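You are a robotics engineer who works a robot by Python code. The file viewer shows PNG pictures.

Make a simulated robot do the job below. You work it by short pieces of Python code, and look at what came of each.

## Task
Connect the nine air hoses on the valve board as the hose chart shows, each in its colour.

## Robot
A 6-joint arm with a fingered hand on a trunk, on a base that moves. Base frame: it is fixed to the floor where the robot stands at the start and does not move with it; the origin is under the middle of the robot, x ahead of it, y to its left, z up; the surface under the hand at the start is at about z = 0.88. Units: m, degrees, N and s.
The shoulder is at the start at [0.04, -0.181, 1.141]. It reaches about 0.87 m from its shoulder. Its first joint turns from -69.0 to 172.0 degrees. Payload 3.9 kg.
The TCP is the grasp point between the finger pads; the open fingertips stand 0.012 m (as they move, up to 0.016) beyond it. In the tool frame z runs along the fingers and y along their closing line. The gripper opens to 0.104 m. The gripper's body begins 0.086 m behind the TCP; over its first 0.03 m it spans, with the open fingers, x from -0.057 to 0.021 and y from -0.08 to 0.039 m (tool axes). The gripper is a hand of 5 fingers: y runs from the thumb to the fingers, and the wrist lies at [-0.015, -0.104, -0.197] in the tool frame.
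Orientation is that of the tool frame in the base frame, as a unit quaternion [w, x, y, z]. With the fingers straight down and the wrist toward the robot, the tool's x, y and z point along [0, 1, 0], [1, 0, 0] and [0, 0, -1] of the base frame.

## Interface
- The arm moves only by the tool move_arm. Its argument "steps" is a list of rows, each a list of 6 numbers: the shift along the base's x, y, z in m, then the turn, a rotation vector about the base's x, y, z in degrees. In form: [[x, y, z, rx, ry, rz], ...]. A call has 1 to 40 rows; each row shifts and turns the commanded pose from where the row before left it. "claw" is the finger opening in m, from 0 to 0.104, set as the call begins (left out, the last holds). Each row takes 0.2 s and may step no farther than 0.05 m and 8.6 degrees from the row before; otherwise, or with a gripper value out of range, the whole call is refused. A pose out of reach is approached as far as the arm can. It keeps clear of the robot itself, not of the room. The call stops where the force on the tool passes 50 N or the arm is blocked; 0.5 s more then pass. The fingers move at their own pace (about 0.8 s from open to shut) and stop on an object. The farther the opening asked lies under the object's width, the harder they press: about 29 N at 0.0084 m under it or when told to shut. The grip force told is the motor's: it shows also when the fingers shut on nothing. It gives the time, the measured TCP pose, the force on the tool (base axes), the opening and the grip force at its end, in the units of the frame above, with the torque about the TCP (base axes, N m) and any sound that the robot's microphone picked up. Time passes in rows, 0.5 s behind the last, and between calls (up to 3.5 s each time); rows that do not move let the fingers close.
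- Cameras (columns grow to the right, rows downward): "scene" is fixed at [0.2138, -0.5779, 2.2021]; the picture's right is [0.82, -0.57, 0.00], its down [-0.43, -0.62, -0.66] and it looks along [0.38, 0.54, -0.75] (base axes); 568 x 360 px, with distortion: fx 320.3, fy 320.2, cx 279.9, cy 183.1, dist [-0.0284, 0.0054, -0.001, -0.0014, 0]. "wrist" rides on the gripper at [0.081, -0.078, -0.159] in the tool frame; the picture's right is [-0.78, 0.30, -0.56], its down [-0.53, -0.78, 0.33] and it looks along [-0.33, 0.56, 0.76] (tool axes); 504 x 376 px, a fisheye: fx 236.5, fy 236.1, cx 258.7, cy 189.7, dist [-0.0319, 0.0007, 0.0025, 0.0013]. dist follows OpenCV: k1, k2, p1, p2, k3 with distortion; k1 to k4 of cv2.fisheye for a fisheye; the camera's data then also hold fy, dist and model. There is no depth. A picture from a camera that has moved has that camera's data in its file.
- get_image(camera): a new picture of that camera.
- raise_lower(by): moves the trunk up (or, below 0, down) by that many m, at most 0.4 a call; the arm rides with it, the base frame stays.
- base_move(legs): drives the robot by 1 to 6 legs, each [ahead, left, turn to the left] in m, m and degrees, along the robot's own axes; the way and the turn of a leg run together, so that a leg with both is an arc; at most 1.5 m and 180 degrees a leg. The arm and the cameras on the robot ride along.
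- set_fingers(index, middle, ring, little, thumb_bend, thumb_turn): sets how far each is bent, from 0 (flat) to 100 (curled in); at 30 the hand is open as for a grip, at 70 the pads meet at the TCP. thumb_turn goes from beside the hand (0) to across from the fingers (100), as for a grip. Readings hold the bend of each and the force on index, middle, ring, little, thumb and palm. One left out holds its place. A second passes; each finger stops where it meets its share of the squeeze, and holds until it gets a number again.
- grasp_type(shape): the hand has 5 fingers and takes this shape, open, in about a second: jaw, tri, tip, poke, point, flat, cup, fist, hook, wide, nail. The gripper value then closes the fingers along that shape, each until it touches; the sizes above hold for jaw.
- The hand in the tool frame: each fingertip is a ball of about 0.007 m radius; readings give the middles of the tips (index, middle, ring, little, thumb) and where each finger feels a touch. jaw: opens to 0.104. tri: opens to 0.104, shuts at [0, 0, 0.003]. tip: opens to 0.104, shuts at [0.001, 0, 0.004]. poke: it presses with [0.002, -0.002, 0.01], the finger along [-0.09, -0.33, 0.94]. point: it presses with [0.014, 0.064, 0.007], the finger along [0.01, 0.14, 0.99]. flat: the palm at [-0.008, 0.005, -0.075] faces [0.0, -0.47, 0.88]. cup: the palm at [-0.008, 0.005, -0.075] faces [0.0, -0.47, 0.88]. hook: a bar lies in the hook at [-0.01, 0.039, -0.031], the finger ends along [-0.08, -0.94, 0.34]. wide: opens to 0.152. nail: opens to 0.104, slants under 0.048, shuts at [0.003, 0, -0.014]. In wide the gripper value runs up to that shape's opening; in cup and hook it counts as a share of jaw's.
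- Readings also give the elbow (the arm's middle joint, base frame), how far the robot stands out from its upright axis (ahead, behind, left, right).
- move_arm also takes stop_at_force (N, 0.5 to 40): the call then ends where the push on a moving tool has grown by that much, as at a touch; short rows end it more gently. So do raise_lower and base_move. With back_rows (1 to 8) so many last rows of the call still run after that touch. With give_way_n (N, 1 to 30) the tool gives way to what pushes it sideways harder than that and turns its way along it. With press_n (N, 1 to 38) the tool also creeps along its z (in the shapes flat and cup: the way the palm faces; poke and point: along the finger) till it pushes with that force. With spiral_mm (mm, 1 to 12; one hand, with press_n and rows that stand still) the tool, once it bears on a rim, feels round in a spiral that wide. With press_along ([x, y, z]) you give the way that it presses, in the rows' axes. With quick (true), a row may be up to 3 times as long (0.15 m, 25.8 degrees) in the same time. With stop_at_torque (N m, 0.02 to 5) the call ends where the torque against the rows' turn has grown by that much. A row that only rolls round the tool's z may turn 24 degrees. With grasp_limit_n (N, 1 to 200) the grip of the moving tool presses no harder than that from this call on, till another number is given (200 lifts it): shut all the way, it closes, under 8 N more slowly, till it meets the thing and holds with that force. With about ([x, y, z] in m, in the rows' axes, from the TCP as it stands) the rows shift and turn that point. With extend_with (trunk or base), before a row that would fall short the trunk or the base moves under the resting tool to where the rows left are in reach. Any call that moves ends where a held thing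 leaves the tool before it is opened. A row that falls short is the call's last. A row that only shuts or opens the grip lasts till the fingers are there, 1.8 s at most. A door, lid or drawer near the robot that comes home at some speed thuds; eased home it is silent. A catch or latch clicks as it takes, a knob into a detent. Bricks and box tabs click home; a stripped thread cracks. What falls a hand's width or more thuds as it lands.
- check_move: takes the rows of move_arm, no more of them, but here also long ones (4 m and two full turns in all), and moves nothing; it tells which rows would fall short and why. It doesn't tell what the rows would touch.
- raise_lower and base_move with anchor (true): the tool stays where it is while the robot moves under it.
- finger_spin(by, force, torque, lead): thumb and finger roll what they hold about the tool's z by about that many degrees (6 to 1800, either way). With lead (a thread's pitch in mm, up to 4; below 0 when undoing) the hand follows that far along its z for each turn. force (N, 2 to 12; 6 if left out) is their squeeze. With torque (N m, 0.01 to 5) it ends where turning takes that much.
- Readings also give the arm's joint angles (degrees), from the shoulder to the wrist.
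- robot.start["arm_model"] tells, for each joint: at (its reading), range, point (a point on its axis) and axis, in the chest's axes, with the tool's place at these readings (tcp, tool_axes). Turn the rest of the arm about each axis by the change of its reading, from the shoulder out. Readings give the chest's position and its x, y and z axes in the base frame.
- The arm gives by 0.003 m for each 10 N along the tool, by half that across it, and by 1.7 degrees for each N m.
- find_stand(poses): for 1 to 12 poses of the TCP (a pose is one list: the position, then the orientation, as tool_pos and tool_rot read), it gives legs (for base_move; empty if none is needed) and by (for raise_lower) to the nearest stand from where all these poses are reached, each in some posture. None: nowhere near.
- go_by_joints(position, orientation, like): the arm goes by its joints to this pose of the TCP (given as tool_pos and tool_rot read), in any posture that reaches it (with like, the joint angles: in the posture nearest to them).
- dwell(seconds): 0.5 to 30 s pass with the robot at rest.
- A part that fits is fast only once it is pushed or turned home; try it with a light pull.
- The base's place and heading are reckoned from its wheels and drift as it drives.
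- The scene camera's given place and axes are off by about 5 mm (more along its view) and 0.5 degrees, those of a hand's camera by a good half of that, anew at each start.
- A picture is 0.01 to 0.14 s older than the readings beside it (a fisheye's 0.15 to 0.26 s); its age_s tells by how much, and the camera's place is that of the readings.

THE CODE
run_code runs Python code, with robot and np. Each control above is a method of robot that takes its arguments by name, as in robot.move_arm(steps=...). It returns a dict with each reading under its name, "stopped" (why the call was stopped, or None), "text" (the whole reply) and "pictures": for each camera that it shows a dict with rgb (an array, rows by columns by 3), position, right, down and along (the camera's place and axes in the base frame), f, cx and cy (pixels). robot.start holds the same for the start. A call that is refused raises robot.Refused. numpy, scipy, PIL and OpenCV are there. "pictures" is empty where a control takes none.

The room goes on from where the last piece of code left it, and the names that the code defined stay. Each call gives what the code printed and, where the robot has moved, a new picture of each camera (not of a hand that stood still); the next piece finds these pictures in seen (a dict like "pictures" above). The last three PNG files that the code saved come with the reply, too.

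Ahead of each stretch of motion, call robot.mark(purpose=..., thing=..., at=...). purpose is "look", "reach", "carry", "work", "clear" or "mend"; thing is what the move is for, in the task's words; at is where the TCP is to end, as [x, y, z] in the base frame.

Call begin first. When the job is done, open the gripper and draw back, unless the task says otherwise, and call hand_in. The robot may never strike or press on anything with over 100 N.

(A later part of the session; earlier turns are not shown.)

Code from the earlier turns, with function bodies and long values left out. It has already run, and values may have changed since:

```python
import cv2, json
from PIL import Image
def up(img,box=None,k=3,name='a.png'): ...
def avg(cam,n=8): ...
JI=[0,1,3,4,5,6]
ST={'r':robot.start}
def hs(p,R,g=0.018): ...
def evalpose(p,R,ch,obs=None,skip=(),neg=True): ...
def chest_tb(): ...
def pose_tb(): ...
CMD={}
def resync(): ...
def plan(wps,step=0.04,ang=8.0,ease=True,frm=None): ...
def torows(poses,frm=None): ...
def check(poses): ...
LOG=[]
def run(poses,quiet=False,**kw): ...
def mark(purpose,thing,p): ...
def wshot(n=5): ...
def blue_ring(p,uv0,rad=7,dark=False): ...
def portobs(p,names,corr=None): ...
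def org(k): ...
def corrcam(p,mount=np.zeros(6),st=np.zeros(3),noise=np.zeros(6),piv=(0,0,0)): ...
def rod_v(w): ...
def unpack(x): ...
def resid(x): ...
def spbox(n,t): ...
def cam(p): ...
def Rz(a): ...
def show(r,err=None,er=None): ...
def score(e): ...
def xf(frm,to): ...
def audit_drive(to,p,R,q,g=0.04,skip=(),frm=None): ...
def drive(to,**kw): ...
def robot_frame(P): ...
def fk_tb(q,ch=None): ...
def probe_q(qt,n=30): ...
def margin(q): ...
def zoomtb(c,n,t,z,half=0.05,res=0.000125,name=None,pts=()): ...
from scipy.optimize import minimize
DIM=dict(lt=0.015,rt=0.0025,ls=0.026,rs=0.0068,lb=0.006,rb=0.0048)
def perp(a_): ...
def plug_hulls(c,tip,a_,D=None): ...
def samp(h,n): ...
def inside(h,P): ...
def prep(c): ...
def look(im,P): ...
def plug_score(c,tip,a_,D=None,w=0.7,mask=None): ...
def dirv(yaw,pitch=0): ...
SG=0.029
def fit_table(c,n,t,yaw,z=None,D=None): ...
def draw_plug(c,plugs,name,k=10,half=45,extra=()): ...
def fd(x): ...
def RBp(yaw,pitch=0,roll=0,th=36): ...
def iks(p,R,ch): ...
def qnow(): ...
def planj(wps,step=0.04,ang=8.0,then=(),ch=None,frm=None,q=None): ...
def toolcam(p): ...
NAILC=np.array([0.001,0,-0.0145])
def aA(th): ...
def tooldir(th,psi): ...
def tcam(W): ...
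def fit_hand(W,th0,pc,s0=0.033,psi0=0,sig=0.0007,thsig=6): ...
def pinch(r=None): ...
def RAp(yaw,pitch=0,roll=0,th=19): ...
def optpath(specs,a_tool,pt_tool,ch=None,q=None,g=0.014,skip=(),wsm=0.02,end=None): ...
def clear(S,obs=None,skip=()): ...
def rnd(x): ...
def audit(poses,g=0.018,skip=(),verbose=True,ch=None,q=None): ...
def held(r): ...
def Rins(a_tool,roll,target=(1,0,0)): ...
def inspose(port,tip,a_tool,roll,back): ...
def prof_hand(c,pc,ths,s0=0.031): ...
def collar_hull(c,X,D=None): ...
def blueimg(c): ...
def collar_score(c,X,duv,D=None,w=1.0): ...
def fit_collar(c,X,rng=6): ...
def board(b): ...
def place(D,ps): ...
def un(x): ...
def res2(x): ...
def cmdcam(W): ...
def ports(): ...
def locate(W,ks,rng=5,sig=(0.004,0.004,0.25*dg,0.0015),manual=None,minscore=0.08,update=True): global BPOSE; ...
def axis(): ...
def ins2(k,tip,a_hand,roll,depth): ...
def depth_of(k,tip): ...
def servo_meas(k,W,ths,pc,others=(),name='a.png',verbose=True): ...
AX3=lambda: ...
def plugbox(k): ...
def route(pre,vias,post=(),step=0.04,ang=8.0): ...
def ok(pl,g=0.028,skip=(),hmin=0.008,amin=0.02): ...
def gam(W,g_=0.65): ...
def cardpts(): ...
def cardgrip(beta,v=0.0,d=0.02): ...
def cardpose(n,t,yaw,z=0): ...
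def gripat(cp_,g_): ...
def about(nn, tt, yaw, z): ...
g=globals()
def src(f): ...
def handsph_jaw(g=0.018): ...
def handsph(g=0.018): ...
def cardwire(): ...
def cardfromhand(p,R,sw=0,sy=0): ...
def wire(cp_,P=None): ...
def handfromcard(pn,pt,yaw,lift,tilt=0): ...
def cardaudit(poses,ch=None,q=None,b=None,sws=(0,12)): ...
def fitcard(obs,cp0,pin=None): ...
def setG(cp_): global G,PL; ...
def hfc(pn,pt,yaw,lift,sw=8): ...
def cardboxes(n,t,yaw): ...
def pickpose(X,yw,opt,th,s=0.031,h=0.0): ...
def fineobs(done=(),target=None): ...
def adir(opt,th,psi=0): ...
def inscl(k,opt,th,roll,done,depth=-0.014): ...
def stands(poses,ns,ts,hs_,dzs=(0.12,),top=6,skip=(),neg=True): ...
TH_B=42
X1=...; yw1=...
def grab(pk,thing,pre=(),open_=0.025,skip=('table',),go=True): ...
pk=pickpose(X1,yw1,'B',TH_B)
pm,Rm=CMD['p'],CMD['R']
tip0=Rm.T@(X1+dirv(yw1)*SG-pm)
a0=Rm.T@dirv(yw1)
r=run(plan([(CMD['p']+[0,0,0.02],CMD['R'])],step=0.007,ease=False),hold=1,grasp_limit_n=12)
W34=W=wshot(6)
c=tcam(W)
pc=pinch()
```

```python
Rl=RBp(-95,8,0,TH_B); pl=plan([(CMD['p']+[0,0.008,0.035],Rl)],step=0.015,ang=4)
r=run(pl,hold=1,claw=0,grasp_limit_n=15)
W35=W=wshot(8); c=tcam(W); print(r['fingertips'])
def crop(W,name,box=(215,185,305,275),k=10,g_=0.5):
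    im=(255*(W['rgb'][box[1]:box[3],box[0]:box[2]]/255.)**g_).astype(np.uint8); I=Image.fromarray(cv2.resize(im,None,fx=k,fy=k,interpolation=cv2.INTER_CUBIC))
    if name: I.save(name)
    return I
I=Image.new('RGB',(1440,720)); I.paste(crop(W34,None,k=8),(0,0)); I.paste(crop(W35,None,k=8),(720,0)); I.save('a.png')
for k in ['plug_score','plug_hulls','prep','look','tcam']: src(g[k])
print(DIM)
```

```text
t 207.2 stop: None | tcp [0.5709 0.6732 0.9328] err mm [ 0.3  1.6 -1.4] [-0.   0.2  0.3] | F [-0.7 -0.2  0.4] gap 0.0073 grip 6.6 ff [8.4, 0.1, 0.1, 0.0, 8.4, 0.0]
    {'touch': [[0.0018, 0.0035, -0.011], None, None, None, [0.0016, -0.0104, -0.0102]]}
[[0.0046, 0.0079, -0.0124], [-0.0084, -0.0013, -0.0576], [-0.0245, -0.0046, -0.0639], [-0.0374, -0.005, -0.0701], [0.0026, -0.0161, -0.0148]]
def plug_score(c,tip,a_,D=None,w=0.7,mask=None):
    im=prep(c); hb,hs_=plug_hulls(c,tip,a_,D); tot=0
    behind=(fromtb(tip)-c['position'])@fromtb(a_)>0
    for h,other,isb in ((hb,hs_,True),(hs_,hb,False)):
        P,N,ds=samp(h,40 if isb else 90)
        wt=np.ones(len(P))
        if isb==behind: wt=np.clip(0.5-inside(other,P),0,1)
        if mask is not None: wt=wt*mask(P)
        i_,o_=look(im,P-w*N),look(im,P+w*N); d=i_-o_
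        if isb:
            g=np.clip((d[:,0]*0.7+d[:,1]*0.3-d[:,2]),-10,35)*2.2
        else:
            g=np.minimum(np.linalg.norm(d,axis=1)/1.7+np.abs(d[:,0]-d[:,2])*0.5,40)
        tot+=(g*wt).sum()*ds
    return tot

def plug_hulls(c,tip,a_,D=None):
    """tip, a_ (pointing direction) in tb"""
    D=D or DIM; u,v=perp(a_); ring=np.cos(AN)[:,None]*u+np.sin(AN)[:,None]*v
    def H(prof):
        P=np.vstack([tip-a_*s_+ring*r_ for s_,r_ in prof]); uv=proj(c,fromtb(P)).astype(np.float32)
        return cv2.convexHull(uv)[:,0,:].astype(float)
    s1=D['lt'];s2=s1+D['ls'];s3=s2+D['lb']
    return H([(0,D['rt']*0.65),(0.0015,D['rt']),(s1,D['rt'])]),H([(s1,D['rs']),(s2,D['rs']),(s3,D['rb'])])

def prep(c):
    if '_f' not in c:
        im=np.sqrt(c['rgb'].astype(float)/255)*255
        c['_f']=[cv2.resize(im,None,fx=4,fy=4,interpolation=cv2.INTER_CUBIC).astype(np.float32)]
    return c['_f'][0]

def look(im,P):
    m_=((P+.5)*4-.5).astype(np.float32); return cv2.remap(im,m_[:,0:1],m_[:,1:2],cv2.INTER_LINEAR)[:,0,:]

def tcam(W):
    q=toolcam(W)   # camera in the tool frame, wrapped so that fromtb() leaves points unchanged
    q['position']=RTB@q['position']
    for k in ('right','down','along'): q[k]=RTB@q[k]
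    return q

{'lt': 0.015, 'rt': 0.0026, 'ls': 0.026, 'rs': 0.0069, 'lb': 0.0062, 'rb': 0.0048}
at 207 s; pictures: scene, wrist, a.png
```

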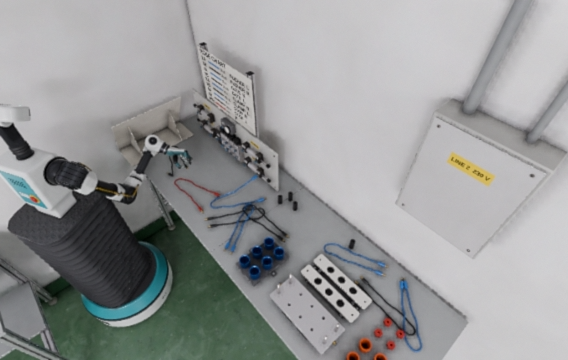

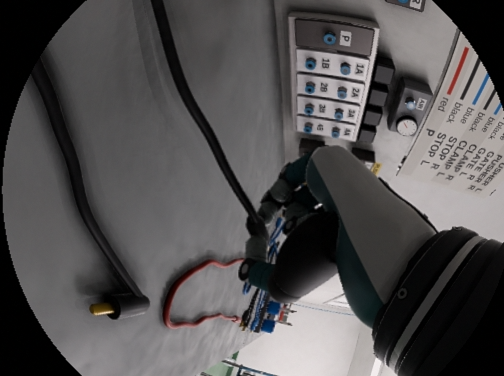

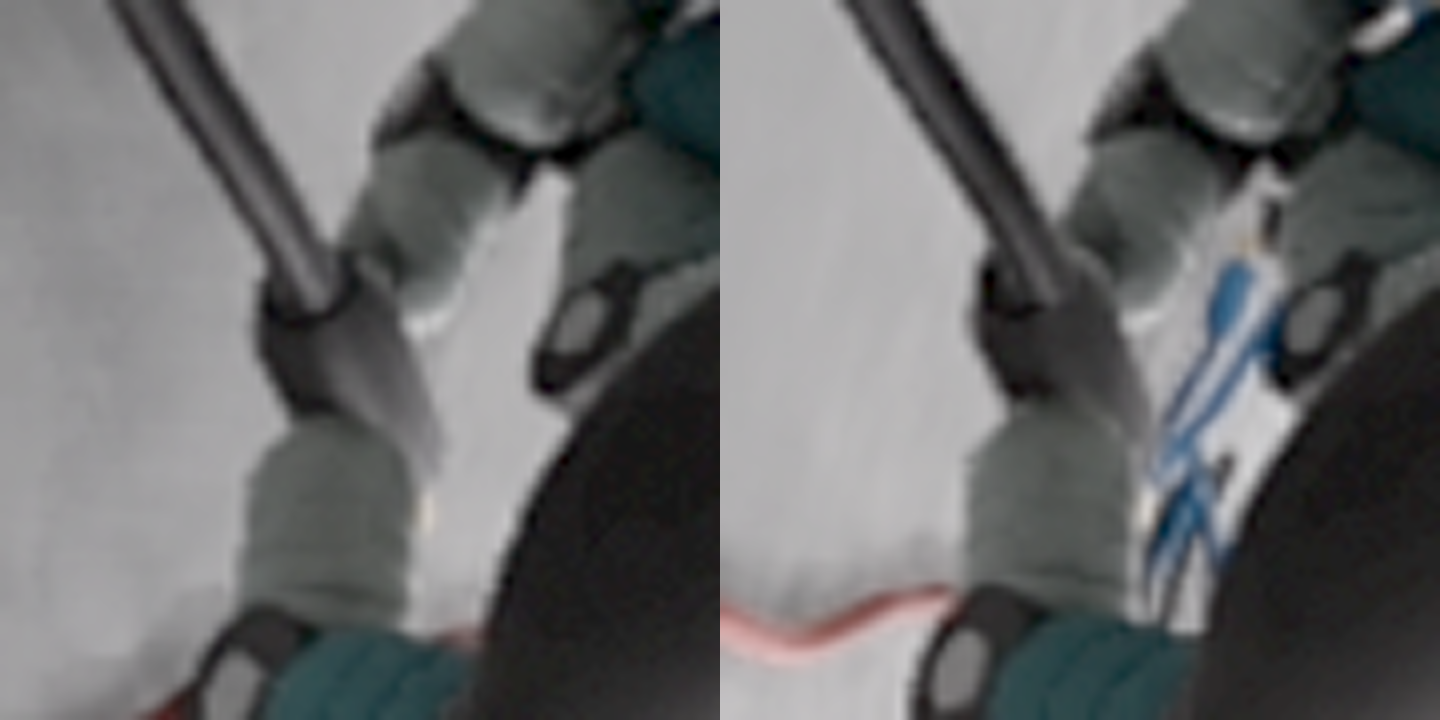

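```python
AT=adir('B',42); PC=np.array([0.002,-0.0035,-0.011])
specs=[([0.57,0.70,1.04],dirv(-90,28),6),([0.565,0.715,1.18],dirv(-68,46),5),([0.56,0.72,1.33],dirv(-38,55),5),([0.56,0.70,1.45],dirv(-8,55),6)]
wp,Z=optpath([(np.array(a),b_,c_) for a,b_,c_ in specs],AT,PC)
pl=planj(wp,step=0.035,ang=7); print(ok(pl,0.014,skip=('table',)))
```

```text
wp [0.57 0.7  1.04] yaw -89 pitch 28 y-axis [ 0.99 -0.04 -0.11] [35, -2, 83, -72, -95, -18]
  wp [0.565 0.715 1.18 ] yaw -68 pitch 46 y-axis [ 0.95  0.02 -0.33] [45, -5, 85, -82, -92, -55]
  wp [0.56 0.72 1.33] yaw -39 pitch 55 y-axis [ 0.86 -0.08 -0.5 ] [58, -6, 84, -89, -87, -88]
  wp [0.56 0.7  1.45] yaw -9 pitch 56 y-axis [ 0.76 -0.34 -0.55] [68, -1, 80, -93, -79, -112]
rows 17 ikerr 0.000 jump 8 margin (14, 6, [42, -5, 85, -80, -93, -46]) arm (0.032, 'cardface', 7, 6) hand (0.051, 'cardface', 19, 5) end [68, -1, 80, -93, -79, -112]
True
at 207 s; pictures: scene, wrist
```

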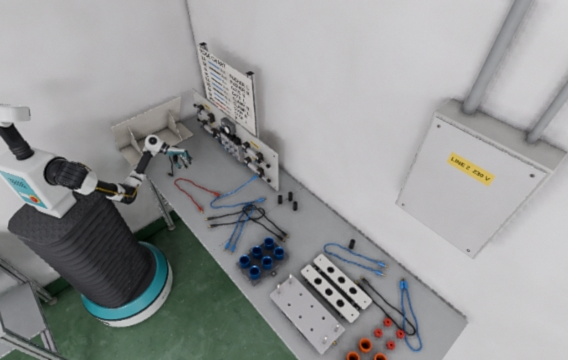

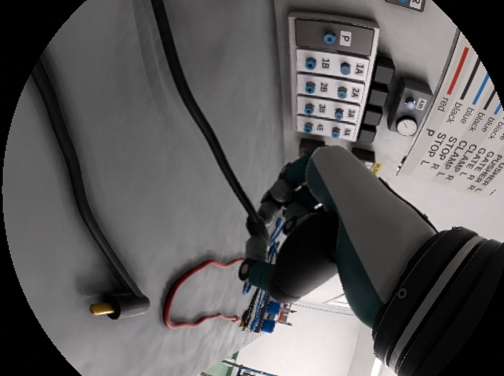

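```python
def hp(pc_,R): return np.array(pc_,float)-R@PC,R
wp=[hp([0.57,0.70,1.04],RBp(-90,26,0,42)),hp([0.57,0.715,1.18],RBp(-68,44,0,42)),hp([0.58,0.72,1.32],RBp(-38,52,0,42)),hp([0.59,0.70,1.43],RBp(-8,55,0,42))]
for p,R in wp:
    e=evalpose(p,R,chest_tb()); print(score(e),None if e is None else e[0][JI].round())
pl=planj(wp,step=0.035,ang=7); print(ok(pl,0.014,skip=('table',)))
```

```text
12 [ 32.  -2.  87. -72. -90. -14.]
8 [ 34.  -7. 105. -72. -71. -50.]
19 [ 48.   1. 125. -31. -78. -87.]
15 [ 55.  47. 128.  33. -77. -66.]
rows 20 ikerr 0.000 jump 17 margin (8, 7, [33, -7, 102, -72, -73, -44]) arm (0.05, 'cardface', 7, 5) hand (0.064, 'cardface', 19, 4) end [55, 47, 128, 33, -77, -66]
True
at 207 s; pictures: scene, wrist
```

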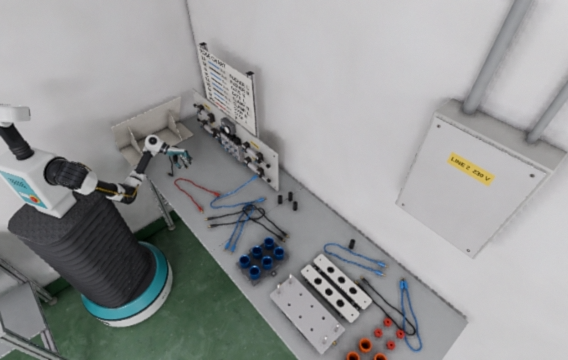

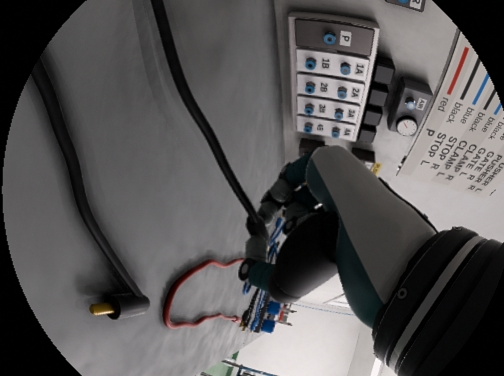

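```python
r=run(pl,hold=2)
W36=W=wshot(6); S=avg('scene',6)
I=Image.new('RGB',(1440,720)); I.paste(crop(W35,None,k=8),(0,0)); I.paste(crop(W36,None,k=8),(720,0)); I.save('a.png')
up(gam(S)['rgb'],box=(90,30,290,230),k=5,name='b.png'); up(gam(W)['rgb'],k=2,name='c.png')
```

```text
t 212.7 stop: None | tcp [0.6003 0.7024 1.4324] err mm [-0.8  0.4 -0.9] [ 0.  -0.1 -0.2] | F [-0.3 -0.1 -0.4] gap 0.0066 grip 7.0 ff [7.6, 0.0, 0.0, 0.0, 7.5, 0.0]
    {'mean force': [-0.06, 0.03, -0.32], 'touch': [[0.0028, 0.0033, -0.0107], None, None, None, [0.0023, -0.0096, -0.0127]]}
at 217 s; pictures: scene, wrist, a.png, b.png, c.png
```

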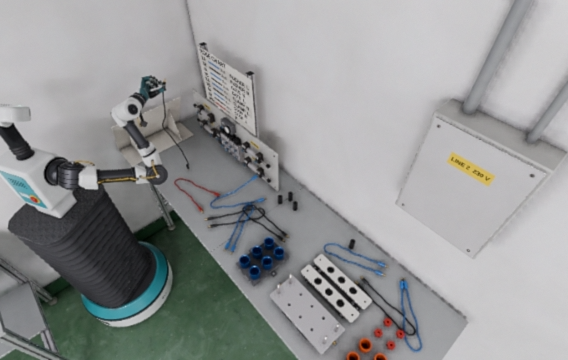

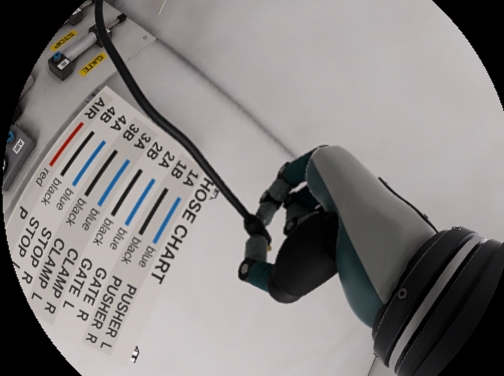

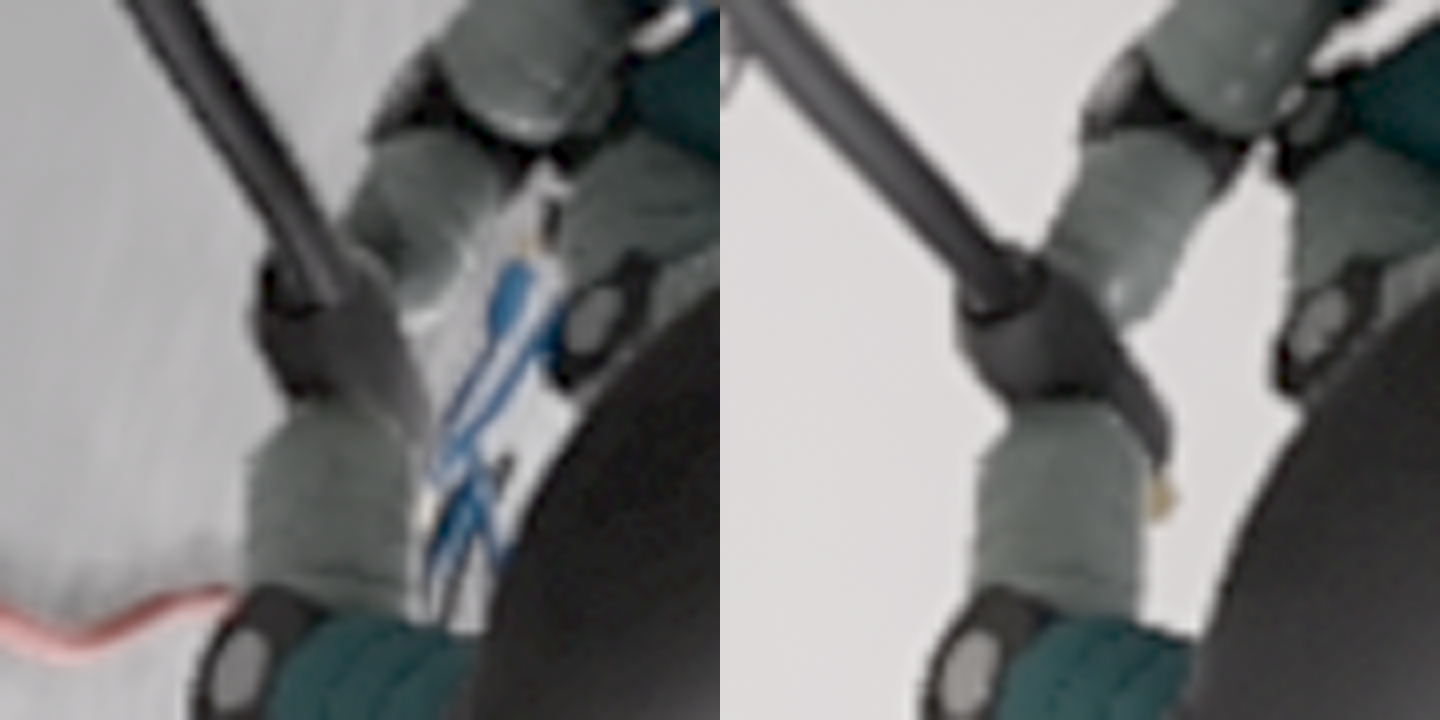

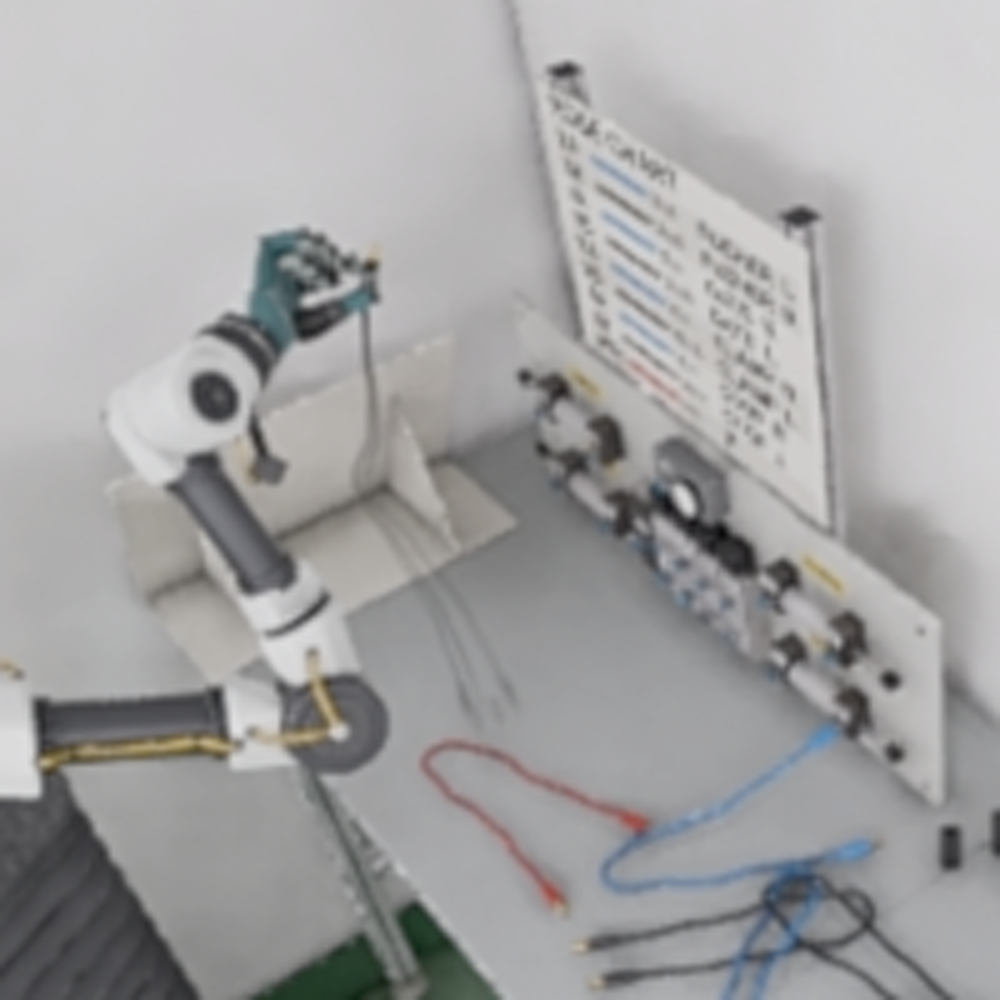

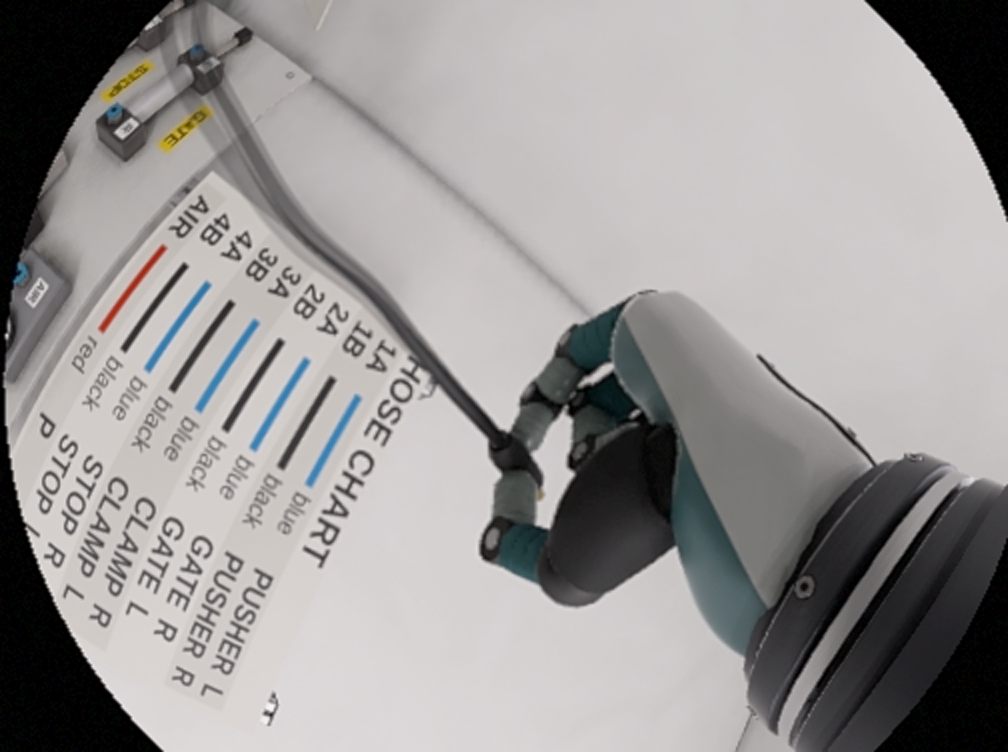

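```python
I=Image.new('RGB',(1500,1000))
for i in range(6):
    r=robot.get_image(camera='scene'); im=r['pictures']['scene']['rgb'][135:185,160:210]
    I.paste(Image.fromarray(cv2.resize(im,None,fx=10,fy=10,interpolation=cv2.INTER_CUBIC)),(500*(i%3),500*(i//3)))
I.save('a.png'); print(r['text'][:300])
for L in LOG[-45:-14]: print(L['time_s'],L['finger_gap'],L['grip_force'],L['finger forces'],L.get('touch'))
```

```text
taken
74.6 0.0136 25.1 [17.8, 0.0, 0.0, 0.0, 18.0, 0.0] [[0.0014, 0.0138, 0.0042], None, None, None, [0.0012, 0.0032, 0.0036]]
90.0 0.0345 0.1 [0.1, 0.0, 0.0, 0.1, 0.1, 0.0] None
91.3 0.0244 0.0 [0.0, 0.0, 0.0, 0.1, 0.0, 0.0] None
92.3 0.0244 0.0 [0.0, 0.0, 0.0, 0.0, 0.1, 0.0] None
93.9 0.0244 0.0 [0.1, 2.5, 0.0, 0.0, 0.2, 0.1] [None, [-0.0103, 0.0036, -0.0242], None, None, None]
94.8 0.0245 0.1 [0.0, 0.6, 0.0, 0.1, 0.5, 0.0] [None, [-0.0085, 0.0046, -0.0221], None, None, [-0.0015, -0.0219, -0.0071]]
96.4 0.0251 0.0 [1.1, 0.0, 0.0, 0.0, 2.8, 0.1] [[-0.0022, 0.0155, -0.0066], None, None, None, [-0.0013, -0.023, -0.0073]]
97.8 0.0092 6.4 [8.1, 0.1, 0.1, 0.0, 5.9, 0.0] [[0.0022, 0.0071, -0.0132], None, None, None, [0.0031, -0.0076, -0.0148]]
99.2 0.0076 3.4 [4.0, 0.1, 0.0, 0.0, 4.0, 0.1] [[0.0042, 0.0048, -0.0146], None, None, None, [0.0034, -0.0085, -0.0137]]
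100.0 0.0069 6.5 [6.5, 0.0, 0.0, 0.0, 6.4, 0.0] [[0.0031, 0.0046, -0.0133], None, None, None, [0.0036, -0.0087, -0.0143]]
111.9 0.0062 14.5 [11.4, 0.0, 0.0, 0.0, 11.4, 0.0] [[0.0032, 0.0059, -0.0143], None, None, None, [0.003, -0.008, -0.0149]]
127.9 0.006 6.7 [6.2, 0.0, 0.0, 0.0, 6.1, 0.0] [[0.0032, 0.0045, -0.0145], None, None, None, [0.0041, -0.0081, -0.0136]]
128.9 0.0062 7.3 [6.8, 0.0, 0.0, 0.1, 6.6, 0.0] [[0.0041, 0.0048, -0.0138], None, None, None, [0.0039, -0.0081, -0.0151]]
130.6 0.0062 7.3 [6.7, 0.0, 0.0, 0.0, 6.7, 0.0] [[0.004, 0.0051, -0.0139], None, None, None, [0.0045, -0.0086, -0.0151]]
132.4 0.0069 9.9 [8.8, 0.0, 0.0, 0.1, 8.3, 0.0] [[0.004, 0.005, -0.0144], None, None, None, [0.0031, -0.0077, -0.0154]]
133.1 0.0062 6.7 [8.1, 0.0, 0.0, 0.0, 8.1, 0.1] [[0.0031, 0.0049, -0.0145], None, None, None, [0.0023, -0.0087, -0.0146]]
134.9 0.0053 20.7 [19.3, 0.0, 0.1, 0.0, 18.7, 0.0] [[0.0021, 0.0044, -0.0136], None, None, None, [0.0027, -0.0082, -0.0152]]
136.0 0.005 12.6 [14.0, 0.0, 0.0, 0.0, 13.9, 0.0] [[0.0028, 0.0044, -0.0144], None, None, None, [0.0028, -0.0094, -0.0157]]
138.8 0.005 13.0 [17.0, 0.1, 0.1, 0.0, 17.1, 0.1] [[0.0041, 0.0051, -0.0135], None, None, None, [0.0028, -0.0082, -0.0151]]
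140.2 0.0054 28.4 [21.9, 0.0, 0.0, 0.0, 21.7, 0.0] [[0.0037, 0.0044, -0.0139], None, None, None, [0.0035, -0.0082, -0.0151]]
141.4 0.0048 28.0 [25.4, 0.0, 0.1, 0.0, 24.1, 0.0] [[0.0038, 0.0044, -0.0145], None, None, None, [0.0039, -0.0079, -0.0152]]
143.4 0.0049 28.2 [26.6, 0.0, 0.0, 0.0, 25.3, 0.1] [[0.0047, 0.005, -0.0142], None, None, None, [0.0025, -0.0081, -0.0149]]
144.9 0.0053 28.1 [27.0, 0.0, 0.2, 0.0, 27.4, 0.0] [[0.0043, 0.0051, -0.0133], None, None, None, [0.0012, -0.0077, -0.0158]]
146.7 0.0056 27.8 [27.2, 0.0, 0.1, 0.0, 30.0, 0.0] [[0.0038, 0.0056, -0.0143], None, None, None, [0.0002, -0.0081, -0.0161]]
147.8 0.0054 27.9 [27.8, 0.0, 0.0, 0.1, 28.2, 0.0] [[0.0037, 0.0046, -0.0139], None, None, None, [0.0011, -0.0079, -0.0161]]
148.8 0.0049 27.8 [26.8, 0.0, 0.0, 0.0, 26.6, 0.1] [[0.0047, 0.0053, -0.0139], None, None, None, [0.0011, -0.0087, -0.0157]]
151.0 0.0289 0.0 [0.0, 0.1, 0.0, 0.1, 0.1, 0.0] None
155.0 0.0287 0.1 [0.0, 0.0, 0.0, 0.0, 0.0, 0.1] None
165.4 0.0446 0.0 [0.1, 0.1, 0.0, 0.0, 0.1, 0.0] None
166.7 0.0297 0.1 [0.1, 0.0, 0.0, 0.0, 0.0, 0.1] None
169.0 0.0006 20.4 [10.6, 4.2, 0.9, 1.9, 17.2, 0.1] [[0.0056, 0.0016, 0.0042], [-0.0103, 0.0011, 0.0031], [-0.028, 0.0006, -0.001], [-0.0428, 0.0012, -0.0129], [-0.0003, -0.0007, 0.001]]
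at 223 s; pictures: a.png
```

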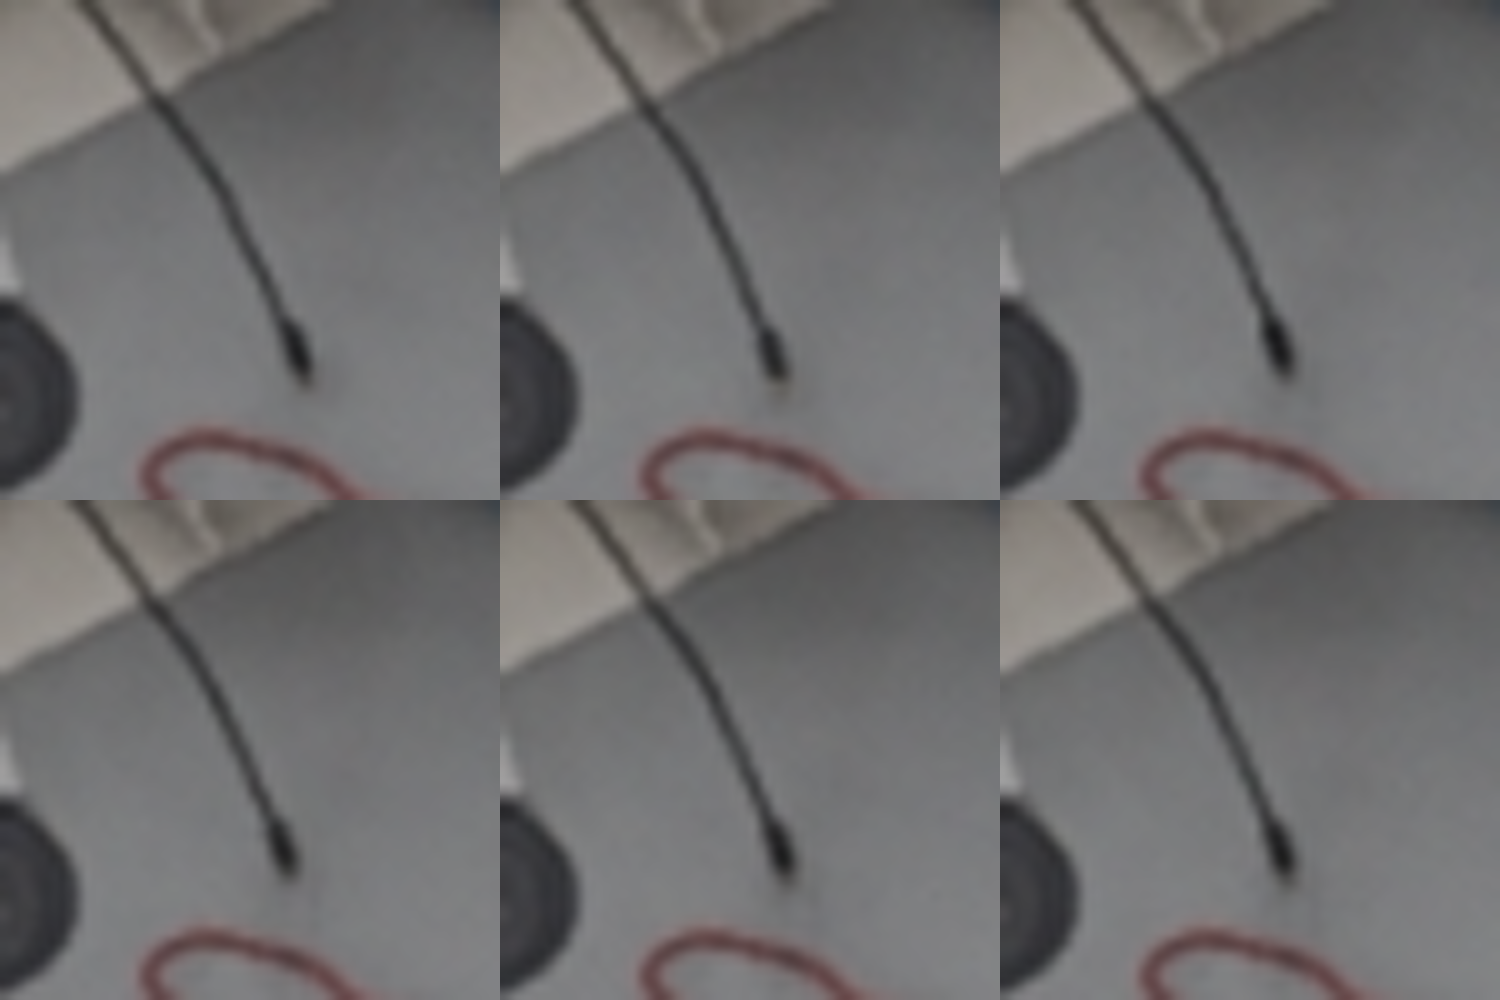

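```python
PC=np.array([0.0025,-0.003,-0.0118]); AT=adir('B',36)
pre=ins2('1B',PC,adir('B',38),-15,-0.056)
wp=[hp([0.68,0.645,1.40],RBp(0,55,0,42)),hp([0.70,0.65,1.20],RBp(0,48,-4,42)),hp([0.728,0.675,1.03],RBp(0,28,-10,42)),pre]
for p,R in wp:
    e=evalpose(p,R,chest_tb()); print(score(e),None if e is None else e[0][JI].round())
pl=planj(wp,step=0.03,ang=6)
if ok(pl,0.014):
    r=run(pl,hold=2,claw=0,grasp_limit_n=16)
    W37=W=wshot(6); S=avg('scene',6)
    I=Image.new('RGB',(1440,720)); I.paste(crop(W36,None,k=8),(0,0)); I.paste(crop(W37,None,k=8),(720,0)); I.save('a.png')
    up(gam(S)['rgb'],box=(120,70,290,240),k=6,name='b.png'); up(gam(W)['rgb'],k=2,name='c.png')
```

```text
33 [ 38.  74. 111.  58. -37. -70.]
42 [ -2.  79. 102. -10.  -8.  -3.]
44 [ 18.  44.  99.  39. -44. -78.]
41 [ 45.  31.  65.  39. -74. -91.]
rows 26 ikerr 0.000 jump 12 margin (18, 0, [53, 51, 126, 38, -71, -68]) arm (0.096, 'reg', 6, 25) hand (0.044, 'valves', 10, 24) end [45, 31, 65, 39, -74, -91]
t 229.4 stop: None | tcp [0.7661 0.6884 0.9283] err mm [ 0.8 -0.4 -1.8] [0.1 0.1 0.4] | F [ 0.1  1.1 -0.2] gap 0.0054 grip 7.0 ff [6.7, 0.1, 0.1, 0.1, 6.9, 0.0]
    {'mean force': [0.02, -0.03, -0.43], 'touch': [[0.0041, 0.0022, -0.0097], None, None, None, [0.0025, -0.0104, -0.008]]}
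at 229 s; pictures: scene, wrist, a.png, b.png, c.png
```

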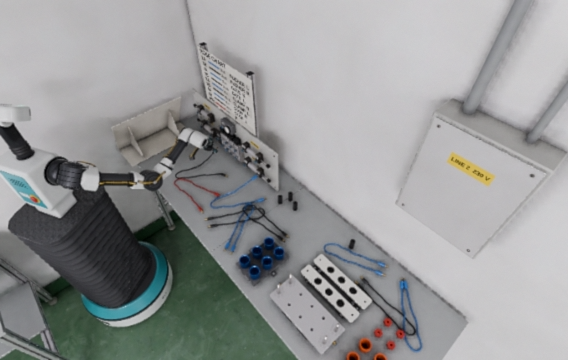

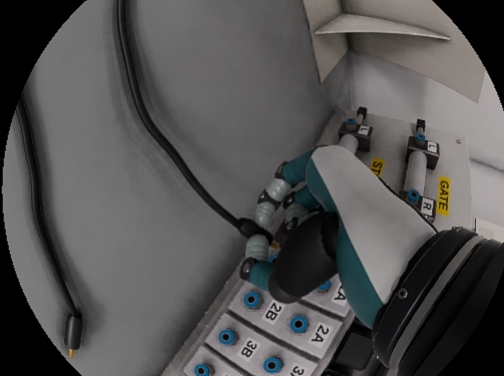

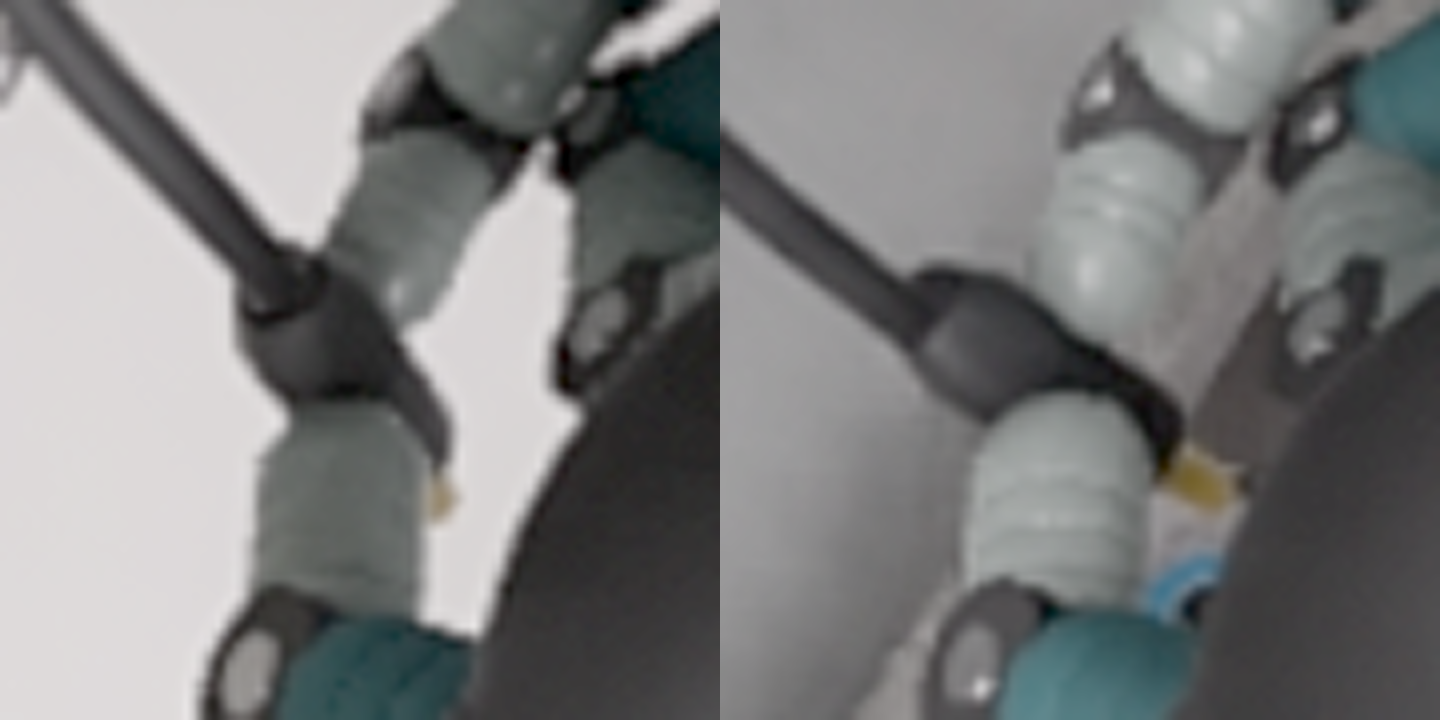

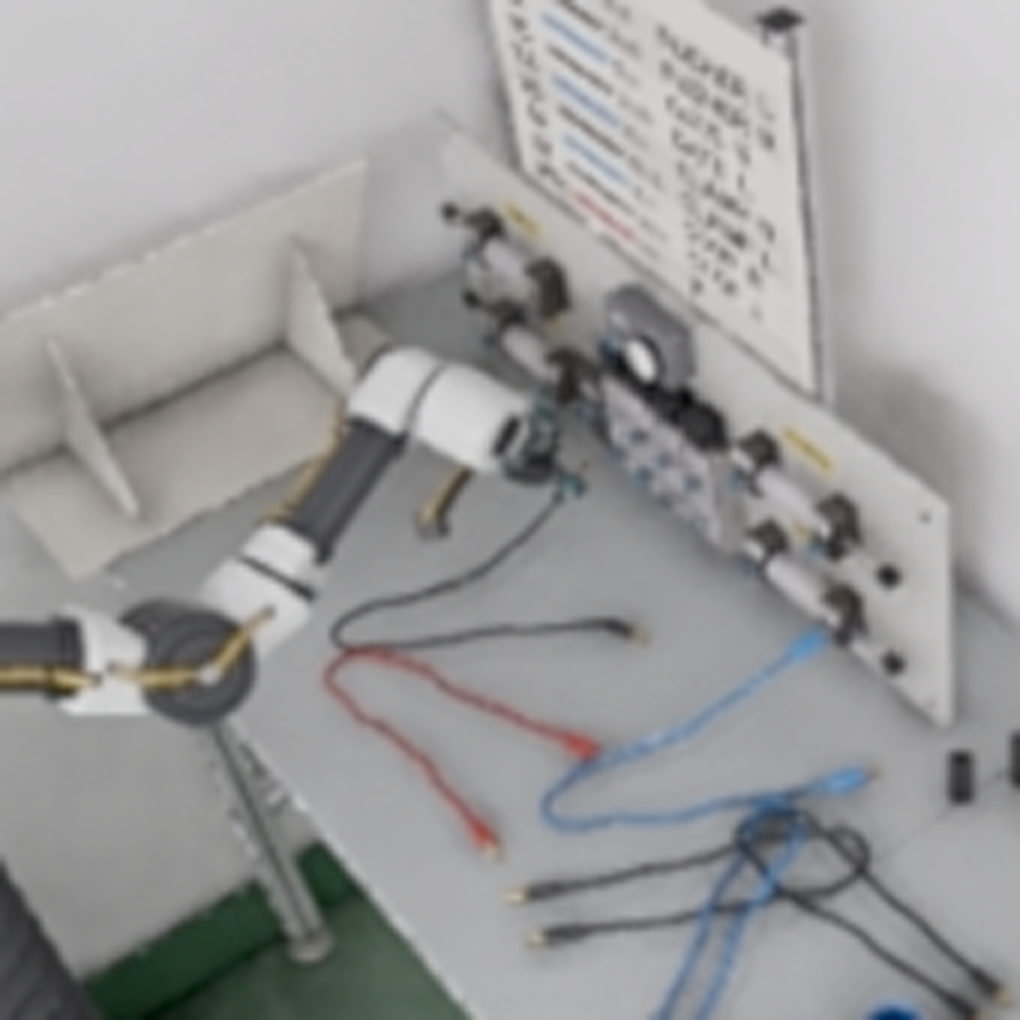

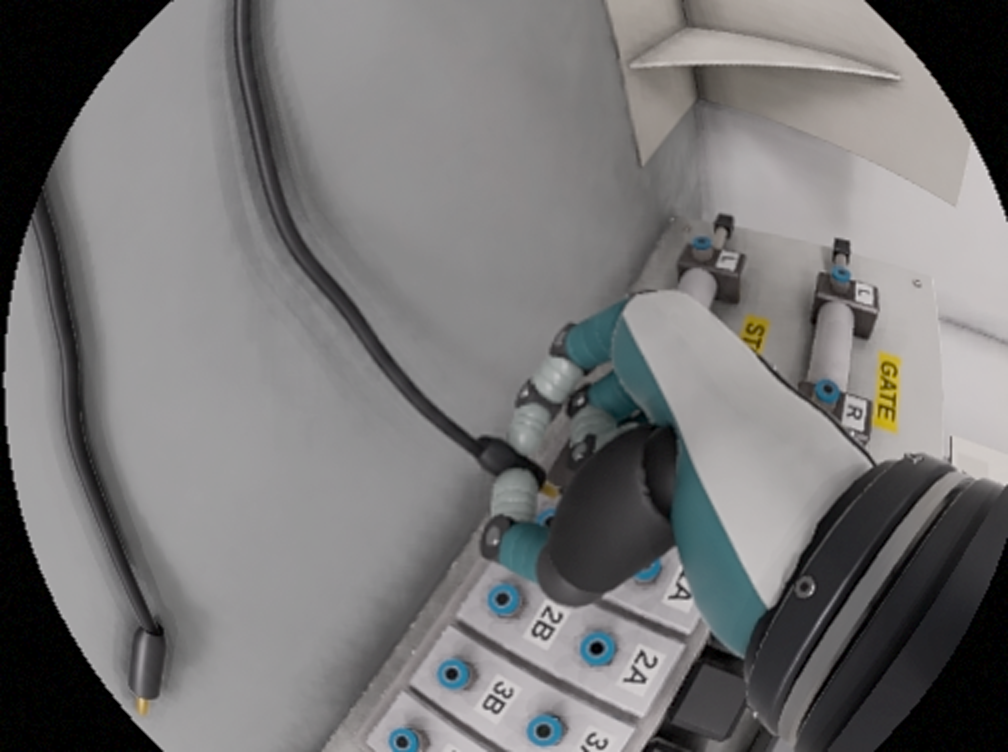

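```python
def fit_in(W,opt,th0,pc,s0=0.031,psi_sig=4,sig=0.0008,mask=None,name='a.png',thsig=15,half=35,k=14):
    c=tcam(W); pc=np.array(pc,float)
    def mk(x):
        a_=adir(opt,th0+x[0]*3,x[1]*3); u=np.cross(a_,[0,1,0]);u/=np.linalg.norm(u); v=np.cross(u,a_)
        return pc+u*x[2]*1e-3+v*x[3]*1e-3+a_*(s0+x[4]*1e-3),a_
    f=lambda x,w:-plug_score(c,*mk(x),None,w,mask)+25*((x[2]*1e-3/sig)**2+(x[3]*1e-3/sig)**2+(x[0]*3/thsig)**2+(x[1]*3/psi_sig)**2)
    out=[]
    for x0 in ([0,0,0,0,0],[3,0,0,0,0],[-3,0,0,0,0],[0,1.5,0,0,0],[0,-1.5,0,0,0],[0,0,0,0,3],[0,0,0,0,-3]):
        x=np.array(x0,float)
        for w in (1.6,0.7):
            s_=minimize(f,x,args=(w,),method='Nelder-Mead',options=dict(initial_simplex=x+np.vstack([np.zeros(5),np.eye(5)*w]),xatol=0.05,fatol=1)); x=s_.x
        out.append((s_.fun,x))
    out.sort(key=lambda z:z[0])
    for fu,x in out[:3]: print('  th %.1f psi %.1f off %.1f %.1f s %.1f'%(th0+x[0]*3,x[1]*3,x[2],x[3],s0*1e3+x[4]),'tip',(mk(x)[0]*1e3).round(1),'score',round(-fu))
    tip,a_=mk(out[0][1])
    if name: draw_plug(gam(c,0.8),[(tip,a_)],name,half=half,k=k)
    return tip,a_
from matplotlib.path import Path as MPath
THUMB=MPath(np.array([[245,262],[245.5,240],[250,234.5],[257,233.5],[264,235.5],[269,241],[269,262]]))
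BASE_=MPath(np.array([[274,270],[279,252],[287,239],[298,227],[315,215],[340,215],[340,300],[280,300]]))
maskB=lambda P:1.0-(THUMB.contains_points(P)|BASE_.contains_points(P))
pc=pinch(); print(pc, ST['r']['fingertips'])
tipB,aB=fit_in(W37,'B',20,pc,mask=maskB)
_=locate(W37,['2A','2B','3A','3B','4B','GATE R','GATE L','STOP L'])
print(depth_of('1B',tipB), (CMD['R']@aB).round(3))
```

```text
Traceback (most recent call last):
  File "code131", line 18, in <module>
    from matplotlib.path import Path as MPath
ModuleNotFoundError: No module named 'matplotlib'
at 229 s; pictures: none, as the robot has not moved
```

```python
def mkmask(*polys):
    M_=np.ones((376*4,504*4),np.uint8)
    for p in polys: cv2.fillPoly(M_,[np.round((np.array(p)+.5)*4-.5).astype(np.int32)],0)
    return lambda P:M_[np.clip(((P[:,1]+.5)*4).astype(int),0,376*4-1),np.clip(((P[:,0]+.5)*4).astype(int),0,504*4-1)].astype(float)
maskB=mkmask([[245,262],[245.5,240],[250,234.5],[257,233.5],[264,235.5],[269,241],[269,262]],[[274,270],[279,252],[287,239],[298,227],[315,215],[340,215],[340,300],[280,300]])
pc=pinch(); print(pc, ST['r']['fingertips'])
tipB,aB=fit_in(W37,'B',20,pc,mask=maskB)
_=locate(W37,['2A','2B','3A','3B','4B','GATE R','GATE L','STOP L'])
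print(depth_of('1B',tipB), (CMD['R']@aB).round(3))
```

```text
[ 0.0033  -0.0041  -0.00885] [[0.0049, 0.007, -0.0136], [-0.0083, -0.0024, -0.0584], [-0.0245, -0.0046, -0.0639], [-0.0374, -0.005, -0.0701], [0.0026, -0.0145, -0.0149]]
  th 17.0 psi 5.0 off -1.0 -0.1 s 29.3 tip [-24.3  -1.7   0.7] score 3488
  th 17.7 psi 5.2 off -0.8 -0.3 s 29.1 tip [-24.1  -1.8   0.8] score 3485
  th 17.8 psi 5.3 off -0.8 -0.3 s 29.2 tip [-24.2  -1.7   0.8] score 3484
board [ 0.8146  0.6445  0.421  -0.0009] shift mm [ 2.  -1.4 -0.6] res px {'2A': 0.3, '2B': 0.1, '3A': 0.3, '3B': 0.1, '4B': 0.2, 'GATE R': 0.3, 'GATE L': 0.3, 'STOP L': 0.6}
[-29.2   4.2   6.1] [0.928 0.189 0.321]
at 229 s; pictures: a.png
```

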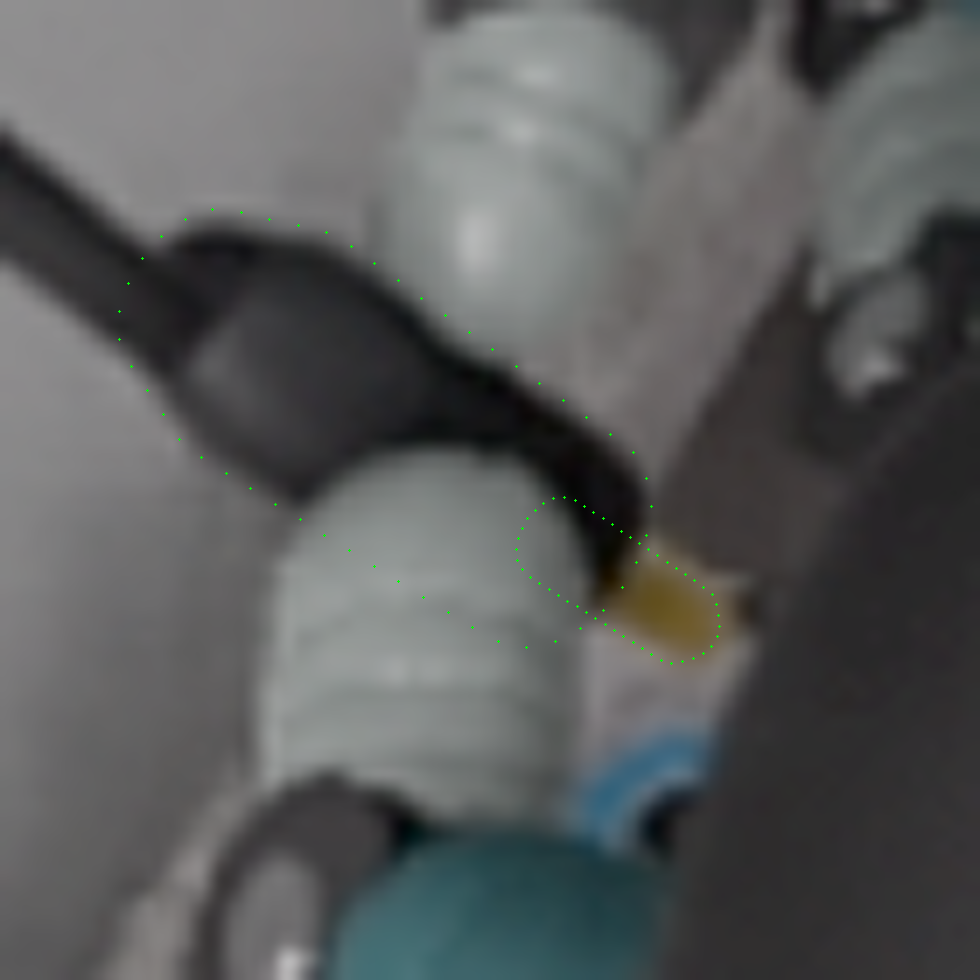

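```python
O1=fineobs([],'1B')
for th in (20,24,28,32):
    print(th,' '.join('%4d'%(clear(hs(*ins2('1B',tipB,adir('B',th,5),ro,0.003),0.014),O1)[0]*1000) for ro in range(-40,41,5)))
pcB=tipB-aB*0.029
for th in (36,42,48):
    print(th,' '.join('%4d'%(clear(hs(*ins2('1B',pcB,adir('B',th,5),ro,-0.014),0.014),O1)[0]*1000) for ro in range(-40,41,5)))
print(list(range(-40,41,5)))
p,R=ins2('1B',tipB,adir('B',26,5),-22,0.003); print(clear(hs(p,R,0.014),O1)); print(evalpose(p,R,chest_tb()))
```

```text
20  -10   -6   -3   -3   -3   -1   -5   -8   -8   -8   -6   -6   -6   -6   -4   -3   -3
24  -10   -5   -1    0    0   -1   -4   -5   -5   -5   -5   -6   -6   -6   -4   -1   -1
28   -8   -5   -1    1    2    0   -1   -2   -2   -2   -5   -6   -6   -6   -4    0    1
32   -4   -3    0    2    4    2    1    1    1    0   -3   -4   -4   -4   -2    1    4
36   -3   -3   -3   -3   -2    0   -4   -6   -6   -6   -3   -2   -3   -3   -3   -3   -5
42    0    1    1    1    2    2    0    0    0    0    0    1    0    0    0    0    0
48    5    5    5    5    6    7    5    5    5    5    6    6    5    5    5    5    5
[-40, -35, -30, -25, -20, -15, -10, -5, 0, 5, 10, 15, 20, 25, 30, 35, 40]
(0.0006348323818459126, 'fit P', 9)
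None
at 229 s; pictures: none, as the robot has not moved
```

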